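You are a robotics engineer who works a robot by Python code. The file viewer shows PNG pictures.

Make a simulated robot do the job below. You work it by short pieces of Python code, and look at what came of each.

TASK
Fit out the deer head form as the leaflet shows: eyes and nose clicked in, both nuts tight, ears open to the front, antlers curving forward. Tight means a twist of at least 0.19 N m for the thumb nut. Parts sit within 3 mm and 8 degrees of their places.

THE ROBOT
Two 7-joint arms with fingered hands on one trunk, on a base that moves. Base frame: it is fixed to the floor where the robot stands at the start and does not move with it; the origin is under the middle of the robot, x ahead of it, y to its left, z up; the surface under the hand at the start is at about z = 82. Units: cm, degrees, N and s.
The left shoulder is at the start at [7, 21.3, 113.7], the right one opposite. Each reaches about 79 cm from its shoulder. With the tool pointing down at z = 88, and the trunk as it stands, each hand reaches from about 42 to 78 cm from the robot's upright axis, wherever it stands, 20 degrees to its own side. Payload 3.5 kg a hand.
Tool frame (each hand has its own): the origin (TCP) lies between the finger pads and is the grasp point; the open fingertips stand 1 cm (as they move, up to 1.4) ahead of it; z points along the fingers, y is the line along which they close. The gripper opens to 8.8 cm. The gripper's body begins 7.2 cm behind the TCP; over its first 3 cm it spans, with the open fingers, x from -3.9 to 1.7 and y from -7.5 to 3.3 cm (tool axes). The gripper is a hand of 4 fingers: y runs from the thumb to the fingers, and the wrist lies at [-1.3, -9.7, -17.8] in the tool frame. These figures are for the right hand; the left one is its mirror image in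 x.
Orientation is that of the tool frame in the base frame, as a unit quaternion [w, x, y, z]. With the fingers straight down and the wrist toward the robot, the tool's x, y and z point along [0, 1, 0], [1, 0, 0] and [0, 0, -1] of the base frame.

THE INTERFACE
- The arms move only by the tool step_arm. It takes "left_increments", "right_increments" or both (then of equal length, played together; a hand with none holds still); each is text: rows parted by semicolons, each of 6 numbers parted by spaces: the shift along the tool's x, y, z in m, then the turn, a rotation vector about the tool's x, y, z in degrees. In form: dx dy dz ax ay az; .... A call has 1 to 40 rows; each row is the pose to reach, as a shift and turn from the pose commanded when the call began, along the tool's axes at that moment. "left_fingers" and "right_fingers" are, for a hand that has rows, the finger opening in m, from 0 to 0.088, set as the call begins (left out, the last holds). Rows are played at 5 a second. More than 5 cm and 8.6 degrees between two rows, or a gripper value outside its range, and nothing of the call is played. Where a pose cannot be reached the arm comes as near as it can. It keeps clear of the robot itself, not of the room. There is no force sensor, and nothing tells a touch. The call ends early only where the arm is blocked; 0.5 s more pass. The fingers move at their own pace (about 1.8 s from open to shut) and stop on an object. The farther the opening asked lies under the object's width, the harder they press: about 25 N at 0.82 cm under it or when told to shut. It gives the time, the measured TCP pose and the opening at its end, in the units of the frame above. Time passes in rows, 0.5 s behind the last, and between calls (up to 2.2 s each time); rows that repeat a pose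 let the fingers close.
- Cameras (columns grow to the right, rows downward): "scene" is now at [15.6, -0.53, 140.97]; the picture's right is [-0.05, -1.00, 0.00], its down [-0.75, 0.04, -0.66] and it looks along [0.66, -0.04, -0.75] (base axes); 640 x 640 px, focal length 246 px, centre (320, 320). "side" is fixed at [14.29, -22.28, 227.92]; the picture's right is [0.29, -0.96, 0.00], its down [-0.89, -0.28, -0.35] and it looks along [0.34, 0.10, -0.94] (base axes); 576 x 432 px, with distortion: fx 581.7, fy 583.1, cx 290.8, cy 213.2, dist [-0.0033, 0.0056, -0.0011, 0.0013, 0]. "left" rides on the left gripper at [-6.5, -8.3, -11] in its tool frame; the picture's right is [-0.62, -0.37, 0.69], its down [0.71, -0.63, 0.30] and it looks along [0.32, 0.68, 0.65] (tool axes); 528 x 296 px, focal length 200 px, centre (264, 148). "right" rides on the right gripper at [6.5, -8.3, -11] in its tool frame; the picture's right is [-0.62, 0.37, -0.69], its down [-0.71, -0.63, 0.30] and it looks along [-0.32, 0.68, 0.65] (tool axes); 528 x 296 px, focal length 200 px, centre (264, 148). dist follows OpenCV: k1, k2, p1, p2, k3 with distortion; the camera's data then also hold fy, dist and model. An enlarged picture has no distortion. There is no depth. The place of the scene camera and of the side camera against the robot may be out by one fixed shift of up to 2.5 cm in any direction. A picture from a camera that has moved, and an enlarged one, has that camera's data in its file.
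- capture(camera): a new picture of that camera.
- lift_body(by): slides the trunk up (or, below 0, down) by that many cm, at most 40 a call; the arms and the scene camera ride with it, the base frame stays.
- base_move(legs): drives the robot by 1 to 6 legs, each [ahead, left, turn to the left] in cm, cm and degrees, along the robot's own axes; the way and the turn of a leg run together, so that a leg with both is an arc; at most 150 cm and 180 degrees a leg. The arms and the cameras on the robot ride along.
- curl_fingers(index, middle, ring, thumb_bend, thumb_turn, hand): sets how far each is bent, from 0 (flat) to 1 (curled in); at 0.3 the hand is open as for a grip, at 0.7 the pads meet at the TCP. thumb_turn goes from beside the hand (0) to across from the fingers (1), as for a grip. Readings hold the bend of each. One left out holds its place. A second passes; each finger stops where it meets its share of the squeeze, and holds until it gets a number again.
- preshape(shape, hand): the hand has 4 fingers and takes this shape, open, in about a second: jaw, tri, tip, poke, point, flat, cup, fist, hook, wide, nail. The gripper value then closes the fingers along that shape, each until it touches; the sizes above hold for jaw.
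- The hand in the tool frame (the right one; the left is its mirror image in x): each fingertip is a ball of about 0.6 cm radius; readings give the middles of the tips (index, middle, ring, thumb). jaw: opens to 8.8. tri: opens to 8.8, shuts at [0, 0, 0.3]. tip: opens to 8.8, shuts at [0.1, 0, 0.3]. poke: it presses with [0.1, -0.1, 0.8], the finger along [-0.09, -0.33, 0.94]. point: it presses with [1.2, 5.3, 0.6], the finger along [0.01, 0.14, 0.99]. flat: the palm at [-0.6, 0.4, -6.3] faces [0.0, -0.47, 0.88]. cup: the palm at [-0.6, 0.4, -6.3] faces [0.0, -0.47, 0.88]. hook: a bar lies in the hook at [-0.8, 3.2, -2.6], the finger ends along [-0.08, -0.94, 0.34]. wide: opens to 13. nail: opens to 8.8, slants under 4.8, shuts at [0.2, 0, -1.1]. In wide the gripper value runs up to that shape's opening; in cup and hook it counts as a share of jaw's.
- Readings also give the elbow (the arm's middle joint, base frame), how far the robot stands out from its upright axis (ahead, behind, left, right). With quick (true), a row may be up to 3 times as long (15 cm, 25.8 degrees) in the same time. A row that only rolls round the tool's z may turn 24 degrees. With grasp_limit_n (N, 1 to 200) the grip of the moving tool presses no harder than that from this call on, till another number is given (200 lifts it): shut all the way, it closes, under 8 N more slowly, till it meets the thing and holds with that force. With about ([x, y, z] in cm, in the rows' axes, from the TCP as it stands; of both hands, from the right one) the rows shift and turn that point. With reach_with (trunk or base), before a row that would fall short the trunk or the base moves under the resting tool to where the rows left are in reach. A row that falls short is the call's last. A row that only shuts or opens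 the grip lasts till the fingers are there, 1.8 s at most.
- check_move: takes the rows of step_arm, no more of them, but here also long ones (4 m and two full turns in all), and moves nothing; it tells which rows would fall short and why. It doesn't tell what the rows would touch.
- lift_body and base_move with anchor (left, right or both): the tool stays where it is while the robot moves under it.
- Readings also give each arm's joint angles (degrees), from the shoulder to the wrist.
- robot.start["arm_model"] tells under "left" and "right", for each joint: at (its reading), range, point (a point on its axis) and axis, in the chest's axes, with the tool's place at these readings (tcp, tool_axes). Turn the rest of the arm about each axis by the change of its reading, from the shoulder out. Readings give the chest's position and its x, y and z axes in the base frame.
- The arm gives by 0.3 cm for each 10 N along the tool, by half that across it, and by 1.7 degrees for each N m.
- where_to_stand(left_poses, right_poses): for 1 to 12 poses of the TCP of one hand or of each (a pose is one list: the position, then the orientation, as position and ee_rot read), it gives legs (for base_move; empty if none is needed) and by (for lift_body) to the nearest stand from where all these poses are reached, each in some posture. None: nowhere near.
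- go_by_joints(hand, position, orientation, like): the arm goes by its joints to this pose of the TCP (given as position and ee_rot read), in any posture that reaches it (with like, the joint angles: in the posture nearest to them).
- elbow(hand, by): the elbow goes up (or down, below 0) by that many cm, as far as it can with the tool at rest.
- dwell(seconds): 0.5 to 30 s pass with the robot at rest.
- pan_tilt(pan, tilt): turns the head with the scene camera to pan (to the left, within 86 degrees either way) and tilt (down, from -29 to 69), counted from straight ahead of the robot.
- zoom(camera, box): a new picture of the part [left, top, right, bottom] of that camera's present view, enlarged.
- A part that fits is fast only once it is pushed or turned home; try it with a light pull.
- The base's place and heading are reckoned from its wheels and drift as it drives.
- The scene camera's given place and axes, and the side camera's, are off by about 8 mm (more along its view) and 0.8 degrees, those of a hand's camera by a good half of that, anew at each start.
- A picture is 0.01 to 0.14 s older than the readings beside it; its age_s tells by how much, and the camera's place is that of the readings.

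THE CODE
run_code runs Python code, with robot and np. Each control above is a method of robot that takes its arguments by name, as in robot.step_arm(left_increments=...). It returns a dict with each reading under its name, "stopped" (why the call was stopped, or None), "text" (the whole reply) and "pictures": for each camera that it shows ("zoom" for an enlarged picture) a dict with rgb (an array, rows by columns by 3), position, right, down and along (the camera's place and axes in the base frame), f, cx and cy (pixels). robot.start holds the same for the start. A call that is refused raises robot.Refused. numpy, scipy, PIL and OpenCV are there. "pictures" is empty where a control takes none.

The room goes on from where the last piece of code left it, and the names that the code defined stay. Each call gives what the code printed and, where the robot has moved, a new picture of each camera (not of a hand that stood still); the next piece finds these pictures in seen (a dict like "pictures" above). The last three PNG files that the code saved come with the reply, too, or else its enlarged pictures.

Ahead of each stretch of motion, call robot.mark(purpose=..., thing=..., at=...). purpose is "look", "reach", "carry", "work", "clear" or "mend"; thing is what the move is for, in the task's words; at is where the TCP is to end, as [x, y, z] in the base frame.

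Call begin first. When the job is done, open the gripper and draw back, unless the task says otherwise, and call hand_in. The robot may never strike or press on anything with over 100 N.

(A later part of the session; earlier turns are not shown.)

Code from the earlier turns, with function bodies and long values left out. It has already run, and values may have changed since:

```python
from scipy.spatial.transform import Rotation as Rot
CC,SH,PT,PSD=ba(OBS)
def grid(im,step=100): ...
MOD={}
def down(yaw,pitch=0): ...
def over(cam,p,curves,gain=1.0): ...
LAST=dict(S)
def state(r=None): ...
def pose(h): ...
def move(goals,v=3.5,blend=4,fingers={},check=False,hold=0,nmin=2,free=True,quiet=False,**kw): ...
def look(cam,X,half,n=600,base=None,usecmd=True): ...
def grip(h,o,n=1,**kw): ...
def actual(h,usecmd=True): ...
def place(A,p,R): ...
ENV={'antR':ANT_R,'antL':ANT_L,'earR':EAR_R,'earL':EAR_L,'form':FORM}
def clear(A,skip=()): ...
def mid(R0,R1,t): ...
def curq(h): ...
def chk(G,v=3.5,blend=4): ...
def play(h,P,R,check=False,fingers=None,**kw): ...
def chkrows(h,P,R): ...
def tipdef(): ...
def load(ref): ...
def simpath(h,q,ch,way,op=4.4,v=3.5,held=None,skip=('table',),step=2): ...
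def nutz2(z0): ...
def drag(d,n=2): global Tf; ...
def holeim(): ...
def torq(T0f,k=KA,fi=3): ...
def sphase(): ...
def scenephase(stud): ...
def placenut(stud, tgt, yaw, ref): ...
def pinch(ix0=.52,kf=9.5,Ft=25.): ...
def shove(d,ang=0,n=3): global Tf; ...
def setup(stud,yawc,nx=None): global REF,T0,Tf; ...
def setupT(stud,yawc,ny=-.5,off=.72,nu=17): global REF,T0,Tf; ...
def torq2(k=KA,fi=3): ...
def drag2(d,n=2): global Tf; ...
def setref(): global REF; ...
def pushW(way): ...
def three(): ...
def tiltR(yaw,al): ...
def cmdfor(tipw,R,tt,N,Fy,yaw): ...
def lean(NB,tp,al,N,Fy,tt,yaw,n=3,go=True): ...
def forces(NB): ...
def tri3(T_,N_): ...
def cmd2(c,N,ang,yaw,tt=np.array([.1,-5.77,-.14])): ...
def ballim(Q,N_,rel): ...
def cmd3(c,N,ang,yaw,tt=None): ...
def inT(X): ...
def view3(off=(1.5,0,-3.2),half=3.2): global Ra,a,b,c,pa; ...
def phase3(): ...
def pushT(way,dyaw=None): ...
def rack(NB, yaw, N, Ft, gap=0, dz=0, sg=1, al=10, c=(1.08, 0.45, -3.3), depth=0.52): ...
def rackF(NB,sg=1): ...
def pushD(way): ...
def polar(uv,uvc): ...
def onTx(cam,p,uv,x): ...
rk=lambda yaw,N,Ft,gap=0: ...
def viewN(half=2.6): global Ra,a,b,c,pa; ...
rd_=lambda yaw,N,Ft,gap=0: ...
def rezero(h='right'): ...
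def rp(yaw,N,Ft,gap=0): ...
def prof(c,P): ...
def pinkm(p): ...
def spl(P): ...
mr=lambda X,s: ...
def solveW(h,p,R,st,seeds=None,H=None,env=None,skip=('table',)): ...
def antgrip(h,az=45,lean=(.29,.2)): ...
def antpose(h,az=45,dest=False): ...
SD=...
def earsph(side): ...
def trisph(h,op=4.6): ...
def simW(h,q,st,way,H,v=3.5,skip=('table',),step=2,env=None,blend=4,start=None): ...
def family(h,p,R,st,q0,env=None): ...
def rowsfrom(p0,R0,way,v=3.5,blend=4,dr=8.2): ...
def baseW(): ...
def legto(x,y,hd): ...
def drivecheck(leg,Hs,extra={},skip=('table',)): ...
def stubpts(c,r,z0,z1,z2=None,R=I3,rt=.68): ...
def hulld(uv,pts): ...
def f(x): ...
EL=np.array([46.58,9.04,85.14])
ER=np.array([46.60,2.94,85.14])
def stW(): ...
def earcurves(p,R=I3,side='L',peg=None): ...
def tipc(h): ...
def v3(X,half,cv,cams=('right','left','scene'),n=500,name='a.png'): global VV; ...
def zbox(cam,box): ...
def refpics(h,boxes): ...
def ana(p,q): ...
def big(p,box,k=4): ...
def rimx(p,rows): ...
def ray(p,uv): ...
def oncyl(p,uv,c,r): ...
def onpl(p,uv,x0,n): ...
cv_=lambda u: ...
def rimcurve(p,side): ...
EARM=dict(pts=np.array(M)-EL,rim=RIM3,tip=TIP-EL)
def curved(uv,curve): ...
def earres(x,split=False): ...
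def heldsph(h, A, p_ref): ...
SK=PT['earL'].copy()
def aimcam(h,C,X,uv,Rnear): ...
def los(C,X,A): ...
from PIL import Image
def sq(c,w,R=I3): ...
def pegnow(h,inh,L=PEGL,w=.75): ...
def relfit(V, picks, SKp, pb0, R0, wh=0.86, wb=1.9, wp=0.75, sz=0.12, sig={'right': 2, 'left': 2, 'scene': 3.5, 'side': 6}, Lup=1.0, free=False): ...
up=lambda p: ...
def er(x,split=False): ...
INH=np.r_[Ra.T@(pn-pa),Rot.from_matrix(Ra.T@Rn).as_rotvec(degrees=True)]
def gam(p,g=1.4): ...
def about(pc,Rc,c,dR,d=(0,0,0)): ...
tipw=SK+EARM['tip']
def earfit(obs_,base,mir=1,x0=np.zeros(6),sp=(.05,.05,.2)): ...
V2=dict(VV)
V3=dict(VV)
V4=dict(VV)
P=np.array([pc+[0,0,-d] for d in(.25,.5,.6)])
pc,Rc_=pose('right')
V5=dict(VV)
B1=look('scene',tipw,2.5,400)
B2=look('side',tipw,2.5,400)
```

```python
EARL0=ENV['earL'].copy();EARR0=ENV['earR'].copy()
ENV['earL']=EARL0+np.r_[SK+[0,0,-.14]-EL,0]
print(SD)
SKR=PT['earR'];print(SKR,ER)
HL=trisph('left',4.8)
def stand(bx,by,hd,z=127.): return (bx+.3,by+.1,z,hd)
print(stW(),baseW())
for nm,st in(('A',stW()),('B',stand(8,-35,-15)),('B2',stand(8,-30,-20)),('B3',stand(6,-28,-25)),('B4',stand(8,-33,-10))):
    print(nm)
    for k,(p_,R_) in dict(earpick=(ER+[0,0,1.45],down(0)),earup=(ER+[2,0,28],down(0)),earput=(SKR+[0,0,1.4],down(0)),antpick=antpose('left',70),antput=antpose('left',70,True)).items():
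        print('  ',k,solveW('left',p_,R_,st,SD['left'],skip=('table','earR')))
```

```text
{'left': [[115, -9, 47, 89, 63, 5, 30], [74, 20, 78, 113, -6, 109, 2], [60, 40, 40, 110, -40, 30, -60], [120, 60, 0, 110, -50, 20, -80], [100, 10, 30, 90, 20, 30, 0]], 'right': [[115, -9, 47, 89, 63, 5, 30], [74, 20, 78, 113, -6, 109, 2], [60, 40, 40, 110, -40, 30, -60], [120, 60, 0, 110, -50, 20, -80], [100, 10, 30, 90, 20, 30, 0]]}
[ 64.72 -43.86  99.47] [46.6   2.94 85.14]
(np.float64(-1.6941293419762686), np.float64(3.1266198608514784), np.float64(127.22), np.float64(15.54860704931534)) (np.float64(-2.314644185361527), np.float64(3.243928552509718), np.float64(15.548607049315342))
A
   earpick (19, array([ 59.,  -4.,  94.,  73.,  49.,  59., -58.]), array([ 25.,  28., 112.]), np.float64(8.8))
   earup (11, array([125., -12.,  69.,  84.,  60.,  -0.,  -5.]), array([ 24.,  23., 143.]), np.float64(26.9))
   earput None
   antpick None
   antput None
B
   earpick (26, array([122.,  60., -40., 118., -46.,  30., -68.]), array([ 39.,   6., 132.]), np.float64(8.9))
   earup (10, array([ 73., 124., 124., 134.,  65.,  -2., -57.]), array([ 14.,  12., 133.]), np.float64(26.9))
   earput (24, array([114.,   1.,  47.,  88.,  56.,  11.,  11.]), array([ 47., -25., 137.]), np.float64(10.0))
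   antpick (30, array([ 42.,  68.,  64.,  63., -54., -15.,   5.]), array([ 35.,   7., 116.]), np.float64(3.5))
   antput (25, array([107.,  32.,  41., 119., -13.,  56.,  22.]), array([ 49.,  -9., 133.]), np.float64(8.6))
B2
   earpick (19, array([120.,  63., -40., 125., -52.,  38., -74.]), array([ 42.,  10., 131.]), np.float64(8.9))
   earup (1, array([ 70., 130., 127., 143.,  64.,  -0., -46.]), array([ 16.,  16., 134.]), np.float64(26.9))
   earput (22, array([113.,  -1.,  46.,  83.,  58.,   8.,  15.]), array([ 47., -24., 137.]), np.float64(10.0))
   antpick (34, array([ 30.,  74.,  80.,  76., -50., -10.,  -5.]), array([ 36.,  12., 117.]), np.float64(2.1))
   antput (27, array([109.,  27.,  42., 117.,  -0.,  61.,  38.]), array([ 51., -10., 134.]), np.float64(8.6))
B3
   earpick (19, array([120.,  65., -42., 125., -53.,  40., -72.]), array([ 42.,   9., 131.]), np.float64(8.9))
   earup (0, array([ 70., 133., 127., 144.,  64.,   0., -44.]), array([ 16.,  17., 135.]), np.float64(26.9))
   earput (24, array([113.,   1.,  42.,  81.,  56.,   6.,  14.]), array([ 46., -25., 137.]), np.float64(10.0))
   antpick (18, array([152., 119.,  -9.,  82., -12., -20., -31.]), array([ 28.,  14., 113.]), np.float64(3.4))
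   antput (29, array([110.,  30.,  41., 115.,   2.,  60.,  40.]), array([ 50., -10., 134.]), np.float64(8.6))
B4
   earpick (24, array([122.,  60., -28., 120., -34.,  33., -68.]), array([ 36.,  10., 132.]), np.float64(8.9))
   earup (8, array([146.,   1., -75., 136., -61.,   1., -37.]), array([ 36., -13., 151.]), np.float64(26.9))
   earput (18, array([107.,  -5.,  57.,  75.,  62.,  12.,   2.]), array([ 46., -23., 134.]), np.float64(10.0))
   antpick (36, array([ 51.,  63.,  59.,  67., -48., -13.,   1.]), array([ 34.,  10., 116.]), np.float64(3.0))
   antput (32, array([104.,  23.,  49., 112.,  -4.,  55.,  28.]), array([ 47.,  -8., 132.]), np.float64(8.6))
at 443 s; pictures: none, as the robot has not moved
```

```python
pr,Rr=pose('right')
wR=[(pr+[0,0,5],Rr),(pr+[-1,-1,12],Rr),(np.array([47,-29,119.]),down(10))]
simW('right',curq('right'),stW(),wR,trisph('right',4.8),start=pose('right'),step=2)
wL=[(np.array([42,9,110.]),down(0)),(np.array([46.3,3.6,100.]),down(0)),(ER+[0,0,6],down(0))]
q=simW('left',curq('left'),stW(),wL,HL,start=pose('left'),step=2)
q=simW('left',q,stW(),[(ER+[0,0,1.45],down(0))],HL,step=1,v=2)
out=chk({'right':wR,'left':wL})
```

```text
1 [ 64. -29. 102.] [133.  56.  10.  85.  18.  -1. -41.] err 0.0 mg 37 elb [ 31. -35. 137.] hand plate 0.9 arm plate 10.8
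  3 [ 64. -30. 108.] [143.  56.   8.  87.  25.  -5. -41.] err 0.0 mg 27 elb [ 29. -36. 139.] hand plate 2.0 arm plate 16.1
  5 [ 62. -30. 113.] [157.  56.   5.  91.  33.  -8. -44.] err 0.0 mg 13 elb [ 26. -37. 141.] hand plate 6.2 arm leaflet 21.3
  7 [ 56. -30. 116.] [170.  53. -11. 105.  33.  -9. -45.] err 8.2 mg 0 elb [ 22. -37. 144.] hand plate 8.4 arm plate 21.9
  9 [ 50. -29. 118.] [170.  18. -44. 117. -17. -14. -31.] err 1.0 mg 0 elb [ 20. -24. 154.] hand plate 12.5 arm plate 29.5
  11 [ 47. -29. 119.] [168.   8. -55. 122. -32. -15. -32.] err 0.0 mg 2 elb [ 19. -20. 155.] hand plate 14.9 arm plate 32.7
  1 [ 35.  24. 117.] [144.  49.  52. 133.  41.  -4. -24.] err 0.0 mg 11 elb [  7.  49. 144.] hand antL 16.6 arm antL 35.1
  3 [ 37.  19. 114.] [138.  33.  58. 131.  43.   5. -11.] err 0.0 mg 13 elb [ 13.  44. 146.] hand antL 12.4 arm antL 31.6
  5 [ 40.  14. 112.] [134.  13.  62. 123.  49.   9.   1.] err 0.0 mg 21 elb [ 19.  36. 147.] hand antL 9.0 arm antL 27.8
  7 [ 42.   9. 109.] [129.  -3.  63. 111.  54.   9.   8.] err 0.0 mg 20 elb [ 23.  28. 145.] hand antL 8.4 arm antL 24.9
  9 [ 45.   6. 104.] [120. -11.  60. 100.  53.  14.   6.] err 0.0 mg 12 elb [ 26.  24. 140.] hand antL 8.2 arm antL 20.4
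  11 [46.  3. 98.] [109. -17.  57.  89.  52.  18.   1.] err 0.0 mg 6 elb [ 28.  22. 135.] hand antR 5.8 arm antR 15.0
  13 [47.  3. 92.] [ 98. -18.  54.  82.  50.  24.  -4.] err 0.0 mg 5 elb [ 28.  22. 130.] hand earR 2.6 arm antR 11.0
  14 [47.  3. 91.] [ 95. -18.  55.  80.  50.  26.  -6.] err 0.0 mg 5 elb [ 28.  22. 128.] hand earR 1.9 arm antR 10.4
  1 [47.  3. 90.] [ 93. -17.  55.  79.  51.  27.  -8.] err 0.0 mg 6 elb [ 29.  22. 127.] hand earR 1.6 arm antR 10.0
  2 [47.  3. 89.] [ 90. -17.  55.  77.  50.  29. -11.] err 0.0 mg 6 elb [ 28.  22. 126.] hand earR 1.3 arm antR 9.5
  3 [47.  3. 87.] [ 87. -17.  55.  75.  49.  31. -13.] err 0.0 mg 6 elb [ 28.  22. 124.] hand earR 1.0 arm antR 9.1
  4 [47.  3. 87.] [ 85. -16.  56.  73.  48.  32. -16.] err 0.0 mg 7 elb [ 28.  23. 123.] hand earR 1.0 arm antR 8.9
14 rows: every row is in reach
at 443 s; pictures: scene, side
```

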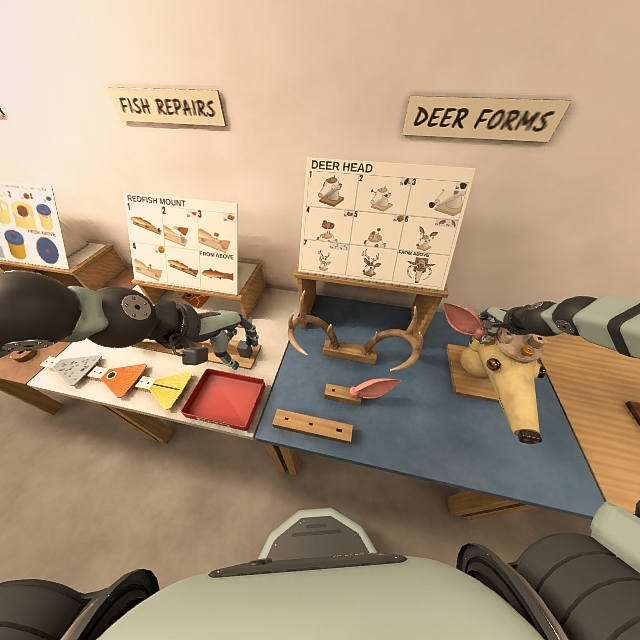

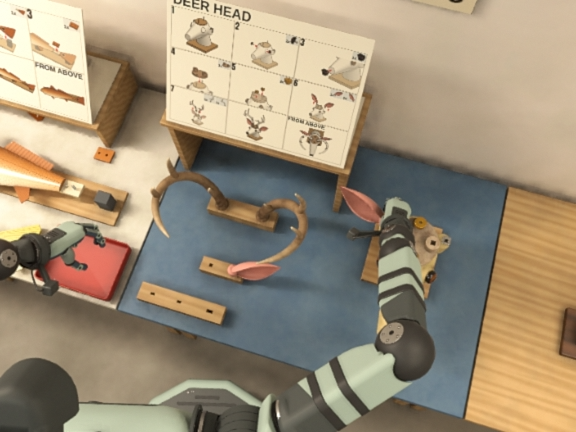

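```python
wR=[(pr+[0,0,4.5],Rr),(pr+[-1.5,-.5,10],down(0,8)),(np.array([48,-29,116.]),down(20,35))]
simW('right',curq('right'),stW(),wR,trisph('right',4.8),start=pose('right'),step=1)
out=chk({'right':wR,'left':wL});print(np.round(out['right'][0][:6],1))
```

```text
1 [ 64. -29. 102.] [133.  56.  10.  85.  18.  -1. -41.] err 0.0 mg 37 elb [ 31. -35. 137.] hand plate 0.9 arm plate 10.8
  2 [ 64. -29. 105.] [138.  56.   9.  86.  21.  -2. -41.] err 0.0 mg 32 elb [ 30. -35. 138.] hand plate 1.3 arm plate 13.1
  3 [ 64. -30. 108.] [146.  57.   7.  91.  25.   0. -43.] err 0.0 mg 24 elb [ 28. -36. 139.] hand plate 1.9 arm plate 16.1
  4 [ 63. -30. 111.] [157.  59.   2.  97.  27.   4. -47.] err 0.0 mg 13 elb [ 26. -38. 140.] hand plate 3.6 arm plate 18.5
  5 [ 60. -30. 112.] [170.  60. -13. 106.  20.   8. -51.] err 2.0 mg 0 elb [ 22. -39. 141.] hand plate 5.3 arm plate 19.1
  6 [ 57. -30. 113.] [170.  42. -35. 115. -13.  10. -47.] err 0.4 mg 0 elb [ 22. -34. 147.] hand plate 6.8 arm plate 21.3
  7 [ 54. -29. 114.] [169.  36. -48. 121. -35.  12. -53.] err 0.0 mg 1 elb [ 22. -32. 149.] hand plate 8.7 arm plate 23.2
  8 [ 51. -29. 115.] [167.  35. -59. 125. -54.  12. -63.] err 0.0 mg 3 elb [ 22. -32. 149.] hand plate 11.1 arm form 24.5
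  9 [ 49. -29. 116.] [166.  36. -66. 128. -66.   9. -71.] err 0.0 mg 4 elb [ 22. -33. 149.] hand plate 12.8 arm form 24.4
  10 [ 48. -29. 116.] [165.  36. -70. 129. -72.   8. -74.] err 0.0 mg 5 elb [ 22. -33. 148.] hand plate 13.6 arm form 24.5
14 rows: every row is in reach
[[ 64.5 -29.3 101.7]
 [ 64.4 -29.3 103.4]
 [ 64.3 -29.4 105.5]
 [ 63.8 -29.5 107.7]
 [ 63.1 -29.7 109.7]
 [ 61.9 -29.8 111.1]]
at 443 s; pictures: scene, side
```

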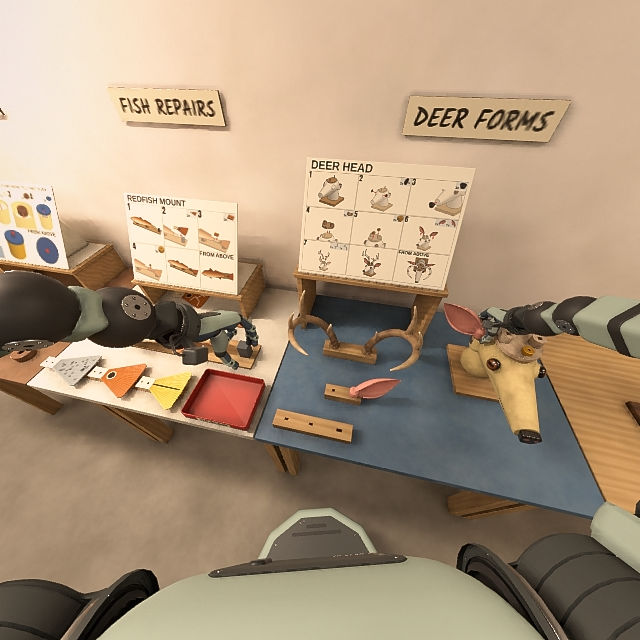

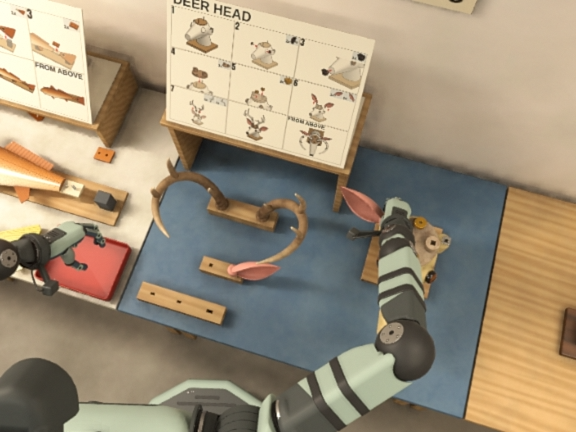

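```python
def shake(h,az,pitch=0):
    s=1 if h=='right' else -1;x=np.array([0,0,1.])*s;z=np.array([np.cos(np.radians(az)),np.sin(np.radians(az)),0]);R=np.c_[x,np.cross(z,x),z]
    w=R@[0,.605,.796];ax=np.cross([0,0,1.],w);return Rot.from_rotvec(ax*np.radians(pitch)).as_matrix()@R
Rf=shake('right',50,15);print(Rf, Rot.from_matrix(Rf@Rr.T).as_rotvec(degrees=True))
wR=[(pr+[0,0,4.5],Rr),(pr+[-.5,0,9],mid(Rr,Rf,.08)),(np.array([58,-29,115.]),mid(Rr,Rf,.5)),(np.array([49,-29,117.]),Rf)]
qr=simW('right',curq('right'),stW(),wR,trisph('right',4.8),start=pose('right'),step=1)
out=chk({'right':wR,'left':wL});print(np.round(out['right'][0][:6],1))
```

```text
[[ 0.25  0.75  0.62]
 [ 0.06 -0.65  0.76]
 [ 0.97 -0.16 -0.21]] [ 73.35 -18.95 -37.34]
  1 [ 64. -29. 102.] [133.  56.  10.  85.  18.  -1. -41.] err 0.0 mg 37 elb [ 31. -35. 137.] hand plate 0.9 arm plate 10.9
  2 [ 64. -29. 105.] [138.  56.   9.  86.  21.  -2. -41.] err 0.0 mg 32 elb [ 30. -35. 138.] hand plate 1.4 arm plate 13.2
  3 [ 64. -29. 108.] [145.  58.   9.  88.  25.  -4. -40.] err 0.0 mg 25 elb [ 28. -36. 139.] hand plate 2.4 arm plate 16.0
  4 [ 63. -29. 110.] [152.  62.   8.  90.  28.  -5. -38.] err 0.0 mg 18 elb [ 26. -38. 139.] hand plate 4.0 arm plate 17.8
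  5 [ 62. -29. 111.] [160.  68.   6.  93.  31.  -4. -37.] err 0.0 mg 10 elb [ 24. -40. 137.] hand plate 5.1 arm plate 18.4
  6 [ 61. -29. 112.] [170.  75.   2.  97.  35.  -1. -37.] err 1.1 mg 0 elb [ 22. -42. 134.] hand plate 5.8 arm plate 18.4
  7 [ 60. -29. 113.] [170.  53. -25. 102.   1.  -5. -15.] err 0.5 mg 0 elb [ 22. -38. 143.] hand plate 6.1 arm plate 19.4
  8 [ 59. -29. 114.] [170.  48. -34. 105. -13.  -3.  -6.] err 0.1 mg 0 elb [ 22. -36. 145.] hand plate 6.7 arm plate 20.2
  9 [ 58. -29. 115.] [169.  44. -41. 109. -24.  -0.   1.] err 0.0 mg 1 elb [ 22. -35. 147.] hand plate 7.4 arm plate 20.9
  10 [ 56. -29. 115.] [168.  41. -47. 112. -35.   3.   5.] err 0.0 mg 2 elb [ 22. -34. 147.] hand plate 7.8 arm plate 21.4
  11 [ 55. -29. 116.] [166.  40. -53. 115. -44.   7.   8.] err 0.0 mg 4 elb [ 22. -34. 147.] hand plate 8.3 arm plate 22.1
  12 [ 53. -29. 116.] [165.  40. -58. 118. -53.  10.  10.] err 0.0 mg 5 elb [ 23. -34. 147.] hand plate 9.1 arm form 22.5
  13 [ 52. -29. 116.] [163.  41. -62. 122. -61.  13.  10.] err 0.0 mg 7 elb [ 23. -34. 147.] hand plate 9.7 arm form 21.8
  14 [ 51. -29. 117.] [162.  42. -65. 125. -69.  15.  10.] err 0.0 mg 8 elb [ 23. -35. 146.] hand plate 10.2 arm form 21.3
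  15 [ 50. -29. 117.] [161.  44. -68. 128. -74.  16.   9.] err 0.0 mg 9 elb [ 23. -35. 145.] hand plate 10.6 arm form 21.0
  16 [ 49. -29. 117.] [161.  45. -69. 129. -77.  16.   8.] err 0.0 mg 7 elb [ 23. -36. 145.] hand plate 10.8 arm form 20.9
16 rows: every row is in reach
[[ 64.5 -29.3 102.1]
 [ 64.4 -29.3 104.6]
 [ 64.2 -29.3 107.9]
 [ 63.4 -29.3 110.2]
 [ 62.3 -29.2 111.3]
 [ 61.2 -29.2 112.3]]
at 443 s; pictures: scene, side
```

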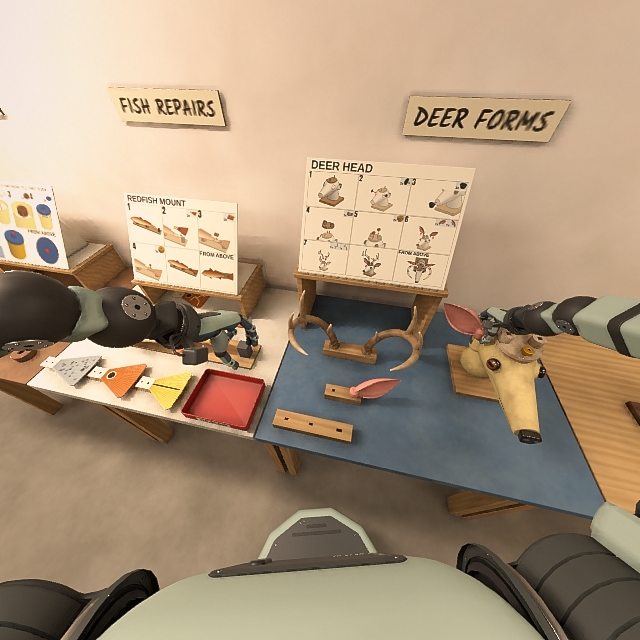

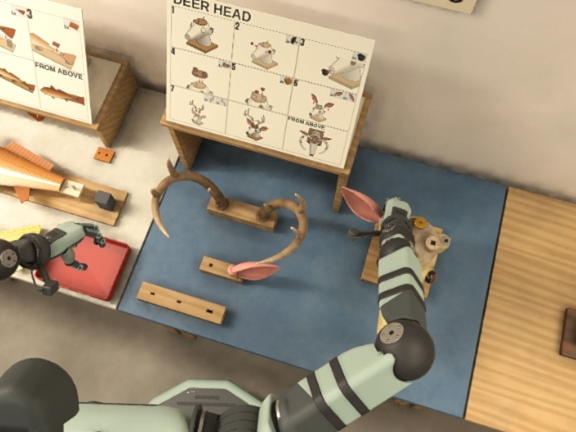

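```python
print(MOD['right']['rng'].T)
print('park');family('right',wR[-1][0],Rf,stW(),qr)
print('park low');family('right',wR[-1][0],Rf,stW(),np.array([60,40,60,110,-40,30,0.]))
print('now');family('right',pr,Rr,stW(),curq('right'))
for st in (stand(7,0,20),stand(7,0,20,118),stand(8,-5,15,122)):
    print(st);print(solveW('right',*antpose('right',48),st,SD['right'],skip=('table','antL','earR')));print(solveW('right',*antpose('right',48,True),st,SD['right'],skip=('table','antL','earR')))
```

```text
[[ -66.  -23. -147.    2.  -84. -115. -172.]
 [ 170.  147.  147.  144.   84.  115.  172.]]
park
   [167.  46. -69. 129. -71.  15.   7.] 3 [ 22. -37. 145.] 20.9
   [155.  43. -68. 129. -82.  17.   9.] 2 [ 25. -34. 145.] 20.9
park low
   [158. 143.  68. 130.  65.  14. -17.] 4 [  9. -37. 106.] 20.9
   [141. 138.  67. 130.  48.  12. -14.] 9 [  5. -40. 111.] 20.9
   [124. 133.  69. 131.  33.  10. -11.] 13 [  3. -42. 116.] 20.9
   [107. 129.  73. 131.  18.   9.  -9.] 13 [  2. -43. 122.] 20.9
   [ 88. 126.  78. 131.   4.   9.  -6.] 13 [  3. -44. 127.] 20.9
   [ 76. 125.  83. 131.  -5.   9.  -4.] 13 [  4. -44. 130.] 20.9
   [ 57. 124.  90. 131. -18.   9.  -2.] 13 [  6. -44. 135.] 20.9
   [ 39. 125.  97. 131. -31.  10.   1.] 13 [  9. -43. 139.] 20.9
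   [ 20. 127. 103. 131. -44.  11.   3.] 13 [ 13. -41. 142.] 20.9
   [  2. 130. 108. 130. -58.  13.   6.] 14 [ 17. -39. 144.] 20.9
   [-16. 134. 111. 129. -74.  16.   8.] 10 [ 22. -36. 145.] 20.9
now
   [  43.    8. -142.   82.  -36.   86.  122.] 5 [ 33. -16. 108.] 9.8
   [  47.    8. -143.   79.  -53.   84.  106.] 4 [ 34. -15. 109.] 9.8
   [  53.    7. -139.   75.  -67.   79.   88.] 8 [ 36. -14. 112.] 9.8
   [  61.    5. -129.   73.  -74.   70.   72.] 10 [ 37. -13. 115.] 9.8
   [  70.    2. -116.   72.  -75.   58.   60.] 9 [ 38. -12. 118.] 9.8
   [  79.    1. -101.   73.  -72.   46.   49.] 12 [ 39. -11. 122.] 9.8
   [ 89.   2. -87.  75. -67.  35.  39.] 17 [ 40. -11. 126.] 9.8
   [ 98.   4. -72.  77. -59.  24.  29.] 25 [ 40. -13. 131.] 9.8
   [107.   9. -58.  80. -50.  15.  19.] 32 [ 39. -15. 134.] 9.8
   [115.  16. -45.  82. -40.   8.   8.] 39 [ 38. -18. 137.] 9.8
   [122.  24. -32.  84. -27.   3.  -3.] 47 [ 37. -22. 139.] 9.8
   [128.  33. -20.  85. -14.  -0. -15.] 42 [ 35. -26. 140.] 9.8
   [131.  43.  -8.  85.  -1.  -1. -26.] 39 [ 33. -30. 139.] 9.8
   [131.  53.   5.  85.  13.  -1. -37.] 39 [ 32. -34. 137.] 9.8
   [129.  59.  16.  84.  20.   1. -44.] 41 [ 31. -36. 135.] 9.8
   [122.  66.  33.  83.  30.   4. -52.] 48 [ 30. -37. 132.] 9.8
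   [111.  70.  51.  82.  37.   7. -59.] 47 [ 29. -38. 130.] 9.8
   [ 99.  73.  70.  81.  42.  10. -64.] 42 [ 29. -39. 128.] 9.8
   [ 85.  73.  89.  81.  47.  13. -68.] 37 [ 29. -39. 126.] 9.8
   [ 72.  73. 107.  80.  50.  16. -72.] 34 [ 28. -39. 125.] 9.8
   [ 59.  71. 126.  79.  55.  19. -76.] 21 [ 28. -39. 123.] 9.8
   [ 47.  67. 145.  77.  59.  24. -82.] 2 [ 28. -38. 120.] 9.8
(7.3, 0.1, 127.0, 20)
(25, array([75.,  2., 43., 71., 24., 73., 65.]), array([ 47.,  -7., 117.]), np.float64(3.3))
(21, array([ 97., 115.,  56., 123.,  -8.,  19., -20.]), array([ 21., -47., 124.]), np.float64(9.3))
(7.3, 0.1, 118, 20)
(33, array([83., 10., 57., 88., 44., 77., 70.]), array([ 49., -10., 113.]), np.float64(1.4))
(16, array([112., 120.,  74., 128.,  26.,  20.,  -8.]), array([ 19., -47., 113.]), np.float64(9.3))
(8.3, -4.9, 122, 15)
(25, array([ 54.,   2.,  73.,  64., -42.,  66., -27.]), array([ 43., -16., 104.]), np.float64(0.2))
(14, array([146.,  39., -39., 130., -64.,  39.,   7.]), array([ 39., -40., 139.]), np.float64(9.3))
at 443 s; pictures: none, as the robot has not moved
```

```python
Rf=shake('right',50,10)
wR=[(pr+[0,0,4.5],Rr),(pr+[0,0,9.5],mid(Rr,Rf,.08)),(np.array([62,-21,116.]),mid(Rr,Rf,.45)),(np.array([58,-15,119.]),Rf)]
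qr=simW('right',curq('right'),stW(),wR,trisph('right',4.8),start=pose('right'),step=1)
family('right',wR[-1][0],Rf,stW(),qr)
```

```text
1 [ 64. -29. 102.] [133.  56.  10.  85.  18.  -1. -41.] err 0.0 mg 37 elb [ 31. -35. 137.] hand plate 0.9 arm plate 10.9
  2 [ 64. -29. 105.] [138.  56.   9.  86.  21.  -2. -41.] err 0.0 mg 32 elb [ 30. -35. 138.] hand plate 1.4 arm plate 13.3
  3 [ 64. -29. 108.] [144.  57.   9.  87.  25.  -5. -40.] err 0.0 mg 26 elb [ 28. -36. 139.] hand plate 2.6 arm plate 16.2
  4 [ 64. -29. 111.] [150.  60.   9.  89.  27.  -6. -38.] err 0.0 mg 20 elb [ 27. -37. 139.] hand plate 4.9 arm plate 18.2
  5 [ 64. -27. 112.] [154.  64.  11.  93.  29.  -3. -34.] err 0.0 mg 16 elb [ 26. -39. 138.] hand earL 5.1 arm plate 19.0
  6 [ 63. -25. 113.] [157.  68.  13.  97.  31.   0. -30.] err 0.0 mg 13 elb [ 25. -40. 137.] hand earL 5.4 arm plate 19.7
  7 [ 63. -23. 114.] [160.  73.  15. 101.  33.   4. -26.] err 0.0 mg 10 elb [ 24. -41. 135.] hand earL 5.7 arm plate 20.4
  8 [ 62. -22. 116.] [161.  78.  19. 105.  35.   8. -22.] err 0.0 mg 9 elb [ 23. -42. 133.] hand earL 6.5 arm plate 21.0
  9 [ 62. -20. 116.] [159.  84.  25. 109.  36.  13. -19.] err 0.0 mg 11 elb [ 22. -43. 130.] hand earL 7.0 arm plate 21.1
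  10 [ 61. -19. 117.] [156.  90.  30. 113.  35.  17. -17.] err 0.0 mg 14 elb [ 21. -43. 128.] hand leaflet 7.4 arm plate 21.1
  11 [ 60. -19. 117.] [151.  93.  34. 117.  32.  21. -14.] err 0.0 mg 19 elb [ 20. -44. 126.] hand leaflet 7.8 arm plate 21.1
  12 [ 60. -18. 118.] [147.  96.  36. 120.  27.  25. -10.] err 0.0 mg 23 elb [ 20. -44. 125.] hand leaflet 8.3 arm plate 21.3
  13 [ 59. -17. 118.] [144.  97.  37. 124.  20.  29.  -8.] err 0.0 mg 20 elb [ 19. -44. 124.] hand leaflet 8.9 arm antR 21.3
  14 [ 59. -16. 119.] [140.  97.  36. 127.  12.  34.  -6.] err 0.0 mg 17 elb [ 19. -44. 124.] hand leaflet 9.5 arm antR 20.5
  15 [ 58. -15. 119.] [137.  96.  34. 129.   3.  38.  -5.] err 0.0 mg 15 elb [ 19. -44. 124.] hand leaflet 10.0 arm antR 20.0
  16 [ 58. -15. 119.] [135.  95.  34. 130.  -2.  39.  -5.] err 0.0 mg 14 elb [ 19. -44. 125.] hand antR 10.3 arm antR 19.7
   [158. 104.  17. 130.   7.  39.  -9.] 12 [ 18. -43. 121.] 19.7
   [141.  96.  29. 130.  -1.  39.  -6.] 14 [ 19. -44. 124.] 19.7
   [129.  95.  39. 130.  -3.  39.  -5.] 14 [ 19. -44. 125.] 19.7
   [111.  94.  55. 130.  -4.  39.  -4.] 14 [ 19. -44. 126.] 19.7
   [ 94.  93.  72. 130.  -5.  39.  -4.] 14 [ 20. -44. 126.] 19.7
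   [ 77.  93.  88. 130.  -6.  39.  -3.] 14 [ 20. -44. 127.] 19.7
   [ 60.  93. 105. 130.  -7.  39.  -3.] 14 [ 20. -44. 127.] 19.7
   [ 42.  93. 121. 130.  -8.  39.  -3.] 14 [ 20. -44. 128.] 19.7
   [ 25.  94. 138. 130.  -9.  39.  -2.] 9 [ 20. -44. 128.] 19.7
at 443 s; pictures: none, as the robot has not moved
```

```python
out=chk({'right':wR,'left':wL});print(np.round(out['right'][0][:5],1),LAST['right_opening'])
robot.mark(purpose='reach',thing='right ear',at=[46.6,2.9,86.6])
r=move({'right':wR,'left':wL},fingers={'left':4.8},grasp_limit_n=16)
state()
```

```text
16 rows: every row is in reach
[[ 64.5 -29.3 102.1]
 [ 64.5 -29.3 104.7]
 [ 64.4 -29.3 108.2]
 [ 64.2 -28.6 110.8]
 [ 63.7 -26.9 112.1]] 3.37
right 16 rows; at [ 58. -15. 119.] dev(tool) [ 0.01 -0.08 -0.12] [-0.03 -0.06  0.18] open 4.59
left 16 rows; at [46.6   2.94 91.14] dev(tool) [-0.05  0.09  0.  ] [-0.24  0.24  0.08] open 4.88
left [46.62  2.93 91.14] z [0.001, 0.001, -1.0] y [1.0, -0.0, 0.001] open 4.88 q [94.5, -16.6, 56.4, 81.0, 52.1, 27.7, -6.8] elb [28.48, 22.53, 127.65]
right [ 57.98 -15.   119.  ] z [0.631, 0.763, -0.138] y [0.757, -0.645, -0.105] open 4.59 q [146.4, 98.0, 25.0, 130.8, 1.8, 39.7, -5.8] elb [18.26, -43.51, 123.16]
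t 447.0 stopped None base [-2.68, 3.53, 15.3] chest [-1.98, 3.08, 127.32]
at 447 s; pictures: scene, right, left, side
```

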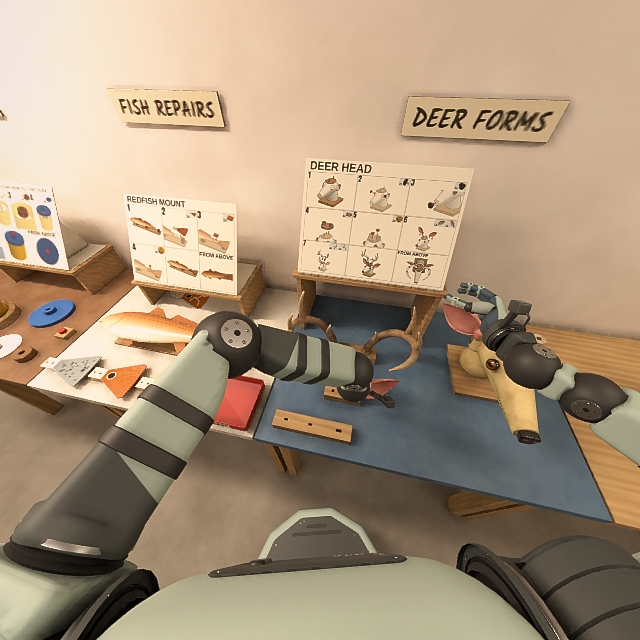

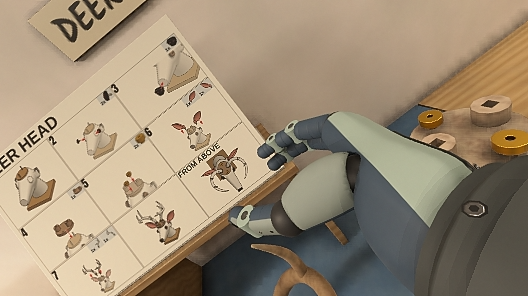

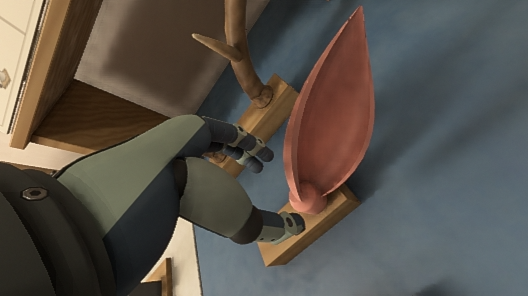

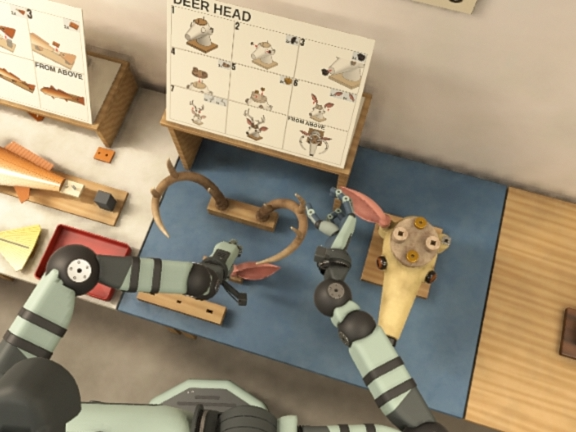

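```python
print(LAST['left_fingertips'])
M=np.array([1,-1,1.])
v3(ER+[0,0,1.6],3,earcurves(ER)+list(ER+EARM['pts']*M),cams=('left',),n=700)
A0=VV['left'];B0=look('left',ER+EARM['tip']*M,1.5,400)
Image.fromarray(np.hstack([grid(over('left',A0,earcurves(ER)+list(ER+EARM['pts']*M),1.3)),np.pad(grid(over('left',B0,[ER+EARM['tip']*M],1.3)),((0,300),(0,0),(0,0)))])).save('a.png')
```

```text
[[-0.65, 2.95, 0.26], [0.85, 2.97, 0.35], [2.1, -0.56, -4.72], [0.0, -3.07, 0.33]]
at 447 s; pictures: a.png
```

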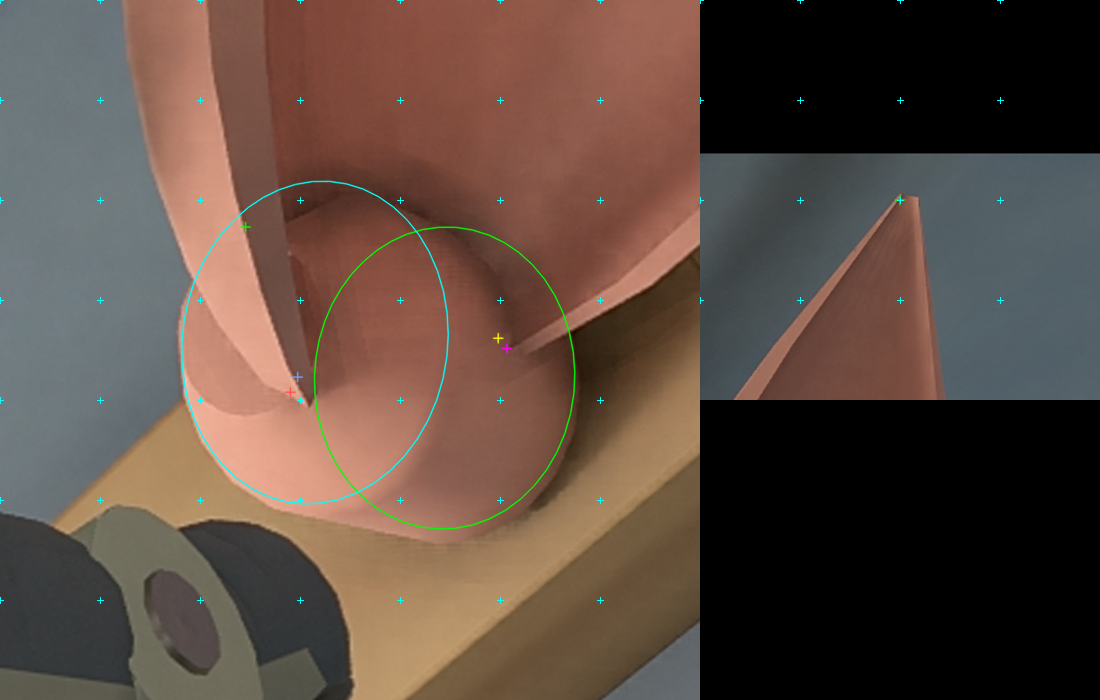

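```python
pg=ER+[-.07,.05,1.45]
r=move({'left':[(pg,down(0))]},v=1.6)
BXL=[[528-b[2],b[1],528-b[0],b[3]] for b in [[170,0,330,90],[199,140,321,208]]]
F0=refpics('left',BXL)
r=grip('left',0,5,grasp_limit_n=16)
F1=refpics('left',BXL)
Image.fromarray(np.vstack([np.hstack([ana(a,b) for a,b in zip(F0,F1)]),np.hstack([gam(b) for b in F1])])).save('a.png')
```

```text
left 4 rows; at [46.53  2.99 86.59] dev(tool) [-0.11  0.16 -0.05] [-0.16  0.16  0.08] open 4.88
left open 1.85 tips [[-0.81, 1.39, 0.24], [0.73, 1.44, 0.31], [2.07, -0.43, -5.24], [-0.04, -1.71, 0.17]] dev [-0.08  0.08 -0.01] [-0.21  0.21  0.06] None
at 451 s; pictures: scene, left, side, a.png
```

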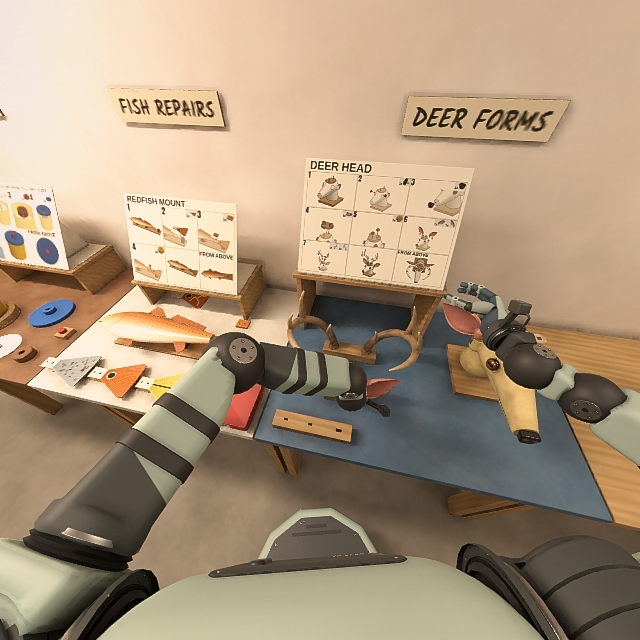

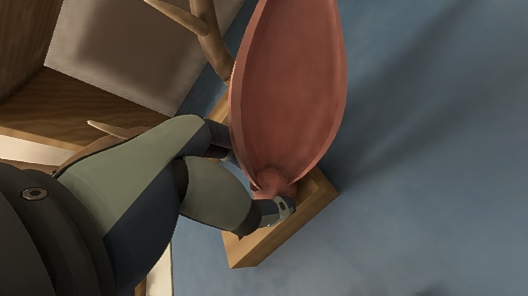

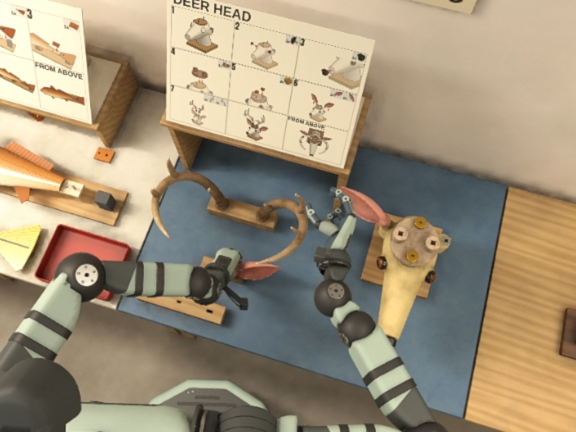

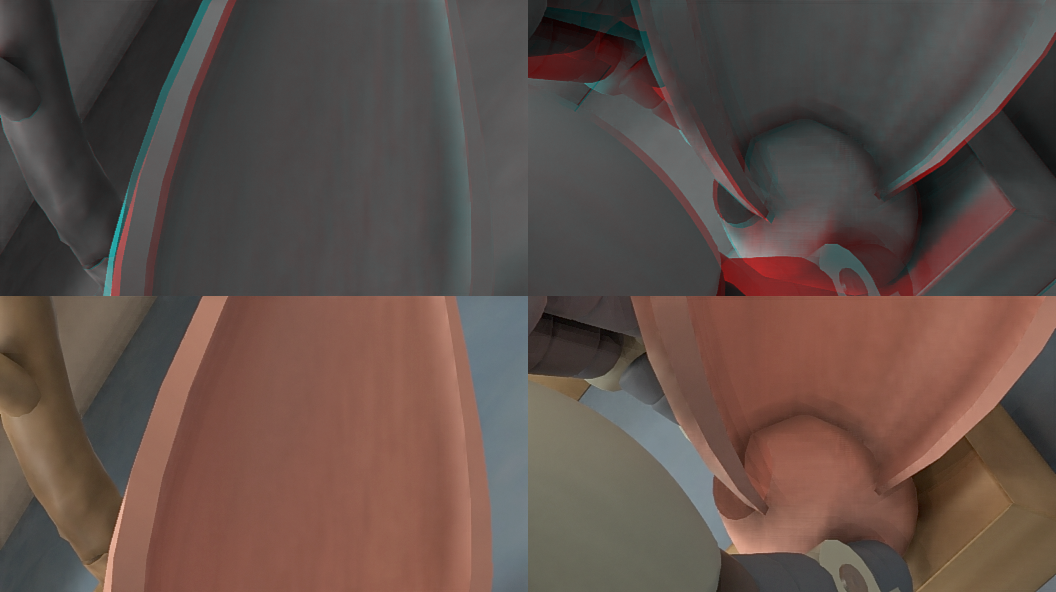

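```python
pl_,Rl_=pose('left');INH_L=INH.copy()
pa,Ra=actual('left');INH=np.r_[Ra.T@(ER+[-.07,.07,0]-pa),Rot.from_matrix(Ra.T).as_rotvec(degrees=True)]
HLE=np.vstack([trisph('left',2.6),heldsph('left',np.vstack([EARR0,np.r_[ER+[0,0,-1.4],.6]]),ER)])
wL=[(pl_+[0,0,4],down(0)),(np.array([44.5,6.5,94.]),down(0)),(np.array([43,9,101.]),down(0)),(np.array([43.5,11,110.]),down(0)),(np.array([46,14,118.]),down(5))]
ql=simW('left',curq('left'),stW(),wL,HLE,start=pose('left'),step=1,skip=('table','earR','erack'),blend=3,v=3.2)
out=chk({'left':wL},v=3.2,blend=3);print(np.round(out['left'][0][:5],2))
```

```text
1 [47.  3. 88.] [ 86. -15.  58.  75.  50.  32. -15.] err 0.0 mg 8 elb [ 28.  23. 124.] hand antR 5.3 arm antR 9.2
  2 [46.  3. 90.] [ 88. -14.  62.  79.  54.  32. -14.] err 0.0 mg 9 elb [ 29.  24. 125.] hand antR 3.1 arm antR 10.1
  3 [46.  5. 92.] [ 91.  -9.  65.  86.  58.  33. -12.] err 0.0 mg 14 elb [ 29.  26. 127.] hand antR 1.3 arm antR 12.6
  4 [44.  7. 94.] [94. -5. 67. 94. 61. 34. -8.] err 0.0 mg 18 elb [ 29.  28. 128.] hand antR -0.3 arm antL 13.5
  5 [44.  8. 97.] [99. -2. 69. 99. 64. 32. -5.] err 0.0 mg 20 elb [ 28.  29. 130.] hand antR 0.6 arm antL 15.2
  6 [ 43.   9. 100.] [103.  -0.  70. 104.  66.  29.  -2.] err 0.0 mg 18 elb [ 28.  30. 133.] hand antR 3.2 arm antL 17.2
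  7 [ 43.   9. 103.] [108.   2.  72. 107.  67.  24.  -1.] err 0.0 mg 17 elb [ 27.  31. 136.] hand antL 4.7 arm antL 19.4
  8 [ 43.  10. 106.] [113.   4.  73. 108.  67.  20.  -1.] err 0.0 mg 17 elb [ 26.  32. 138.] hand antL 5.5 arm antL 21.7
  9 [ 43.  11. 109.] [118.   5.  74. 109.  67.  15.  -2.] err 0.0 mg 17 elb [ 25.  32. 140.] hand antL 6.2 arm antL 24.1
  10 [ 44.  12. 112.] [122.   7.  74. 107.  67.  10.  -3.] err 0.0 mg 17 elb [ 23.  33. 142.] hand antL 7.4 arm antL 26.3
  11 [ 45.  13. 115.] [126.   8.  74. 105.  67.   5.  -4.] err 0.0 mg 17 elb [ 22.  33. 144.] hand antL 9.3 arm antL 28.3
  12 [ 46.  14. 117.] [129.   8.  73. 103.  66.   1.  -5.] err 0.0 mg 18 elb [ 21.  33. 145.] hand antL 11.0 arm antL 29.4
  13 [ 46.  14. 118.] [131.   8.  72. 101.  66.  -1.  -6.] err 0.0 mg 18 elb [ 21.  33. 146.] hand antL 11.9 arm antL 30.0
13 rows: every row is in reach
[[46.56  2.97 87.7 ]
 [46.48  3.11 89.97]
 [45.57  4.67 92.24]
 [44.48  6.53 94.43]
 [43.81  7.66 97.24]]
at 451 s; pictures: scene, side
```

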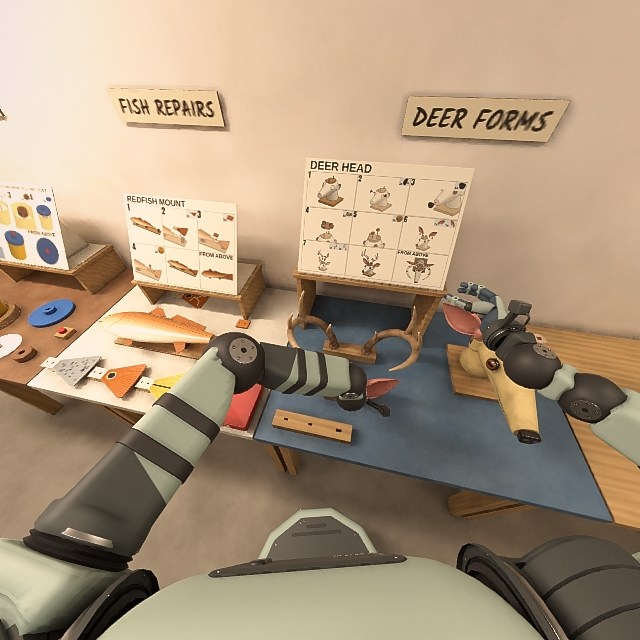

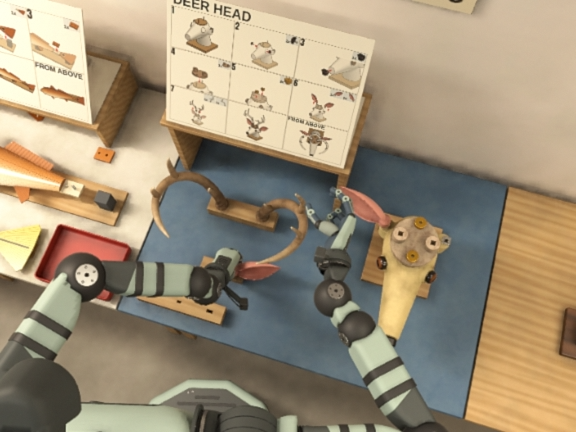

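```python
wL=[(pl_+[0,0,3.8],down(0)),(np.array([47.2,8.3,92.]),down(0)),(np.array([48.5,9.9,99.]),down(0)),(np.array([49,9.9,107.]),down(0)),(np.array([48,14,118.]),down(5))]
ql=simW('left',curq('left'),stW(),wL,HLE,start=pose('left'),step=1,skip=('table','earR','erack'),blend=2.5,v=3.0)
out=chk({'left':wL},v=3.0,blend=2.5);print(np.round(out['left'][0][:5],2))
print(np.round([clear(place(HLE,p_,R_),('table',))['erack'] for p_,R_ in zip(*out['left'])][:5],2))
```

```text
1 [47.  3. 88.] [ 86. -15.  58.  75.  50.  32. -15.] err 0.0 mg 8 elb [ 28.  23. 124.] hand antR 5.3 arm antR 9.2
  2 [47.  3. 90.] [ 88. -14.  62.  78.  54.  32. -15.] err 0.0 mg 9 elb [ 29.  24. 125.] hand antR 3.2 arm antR 9.9
  3 [47.  5. 91.] [ 90.  -9.  63.  83.  54.  32. -15.] err 0.0 mg 14 elb [ 29.  26. 126.] hand antR 2.5 arm antL 11.0
  4 [47.  8. 92.] [ 92.  -4.  63.  87.  53.  32. -17.] err 0.0 mg 19 elb [ 28.  29. 127.] hand antR 3.2 arm antL 9.7
  5 [48.  9. 95.] [ 95.  -2.  65.  89.  55.  30. -17.] err 0.0 mg 21 elb [ 28.  30. 129.] hand antL 2.5 arm antL 10.6
  6 [48. 10. 98.] [ 99.  -0.  67.  91.  57.  27. -16.] err 0.0 mg 23 elb [ 28.  30. 131.] hand antL 3.1 arm antL 12.3
  7 [ 49.  10. 101.] [102.   1.  69.  92.  59.  24. -16.] err 0.0 mg 24 elb [ 28.  31. 132.] hand antL 4.3 arm antL 14.5
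  8 [ 49.  10. 104.] [106.   1.  71.  92.  62.  20. -15.] err 0.0 mg 22 elb [ 27.  31. 134.] hand antL 5.2 arm antL 17.1
  9 [ 49.  10. 107.] [110.   1.  72.  93.  63.  16. -14.] err 0.0 mg 21 elb [ 27.  31. 137.] hand antL 6.0 arm antL 19.8
  10 [ 49.  11. 109.] [114.   3.  73.  94.  65.  13. -13.] err 0.0 mg 19 elb [ 26.  31. 139.] hand antL 6.3 arm antL 22.4
  11 [ 49.  12. 112.] [118.   4.  74.  95.  66.   9. -11.] err 0.0 mg 18 elb [ 25.  32. 141.] hand antL 7.5 arm antL 24.4
  12 [ 48.  13. 115.] [123.   6.  74.  95.  67.   5. -11.] err 0.0 mg 17 elb [ 23.  32. 142.] hand antL 9.4 arm antL 26.5
  13 [ 48.  14. 117.] [126.   7.  74.  95.  67.   2. -10.] err 0.0 mg 17 elb [ 22.  33. 144.] hand antL 10.9 arm antL 28.1
  14 [ 48.  14. 118.] [128.   7.  73.  95.  66.  -0. -10.] err 0.0 mg 18 elb [ 22.  33. 145.] hand antL 11.2 arm antL 28.9
14 rows: every row is in reach
[[46.56  2.97 87.65]
 [46.58  3.13 89.77]
 [46.84  5.32 91.11]
 [47.2   7.95 92.17]
 [47.71  8.93 94.74]]
[-0.6   1.14  2.47  3.53  6.11]
at 451 s; pictures: scene, side
```

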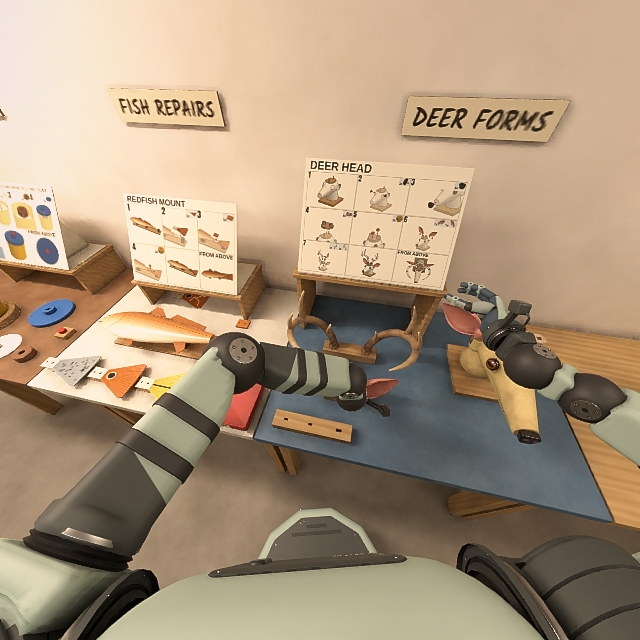

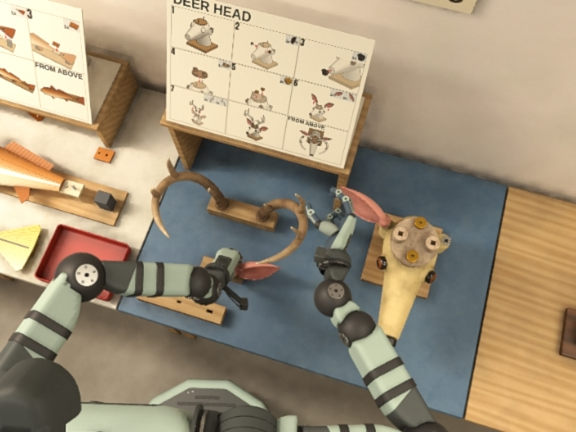

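```python
P,R=out['left'];P=np.vstack([[pl_+[0,0,d] for d in(.5,1.3,2.3,3.3)],[pl_+[.1,.9,4.1]],P[2:]]);R=np.concatenate([[down(0)]*5,R[2:]])
print(chkrows('left',P,R))
robot.mark(purpose='carry',thing='right ear',at=[64.7,-43.9,101])
r=play('left',P,R)
F2=refpics('left',BXL)
Image.fromarray(np.vstack([np.hstack([ana(a,b) for a,b in zip(F1,F2)]),np.hstack([gam(b) for b in F2])])).save('a.png')
```

```text
every row is in reach
left 17 rows 4.4 s; at [ 48.  14. 118.] yaw 5 dev [0.05 0.14 0.36] [-0.01  0.32 -0.03] open 1.89 q [126.   8.  75.  96.  69.   2. -10.]
at 455 s; pictures: scene, left, side, a.png
```

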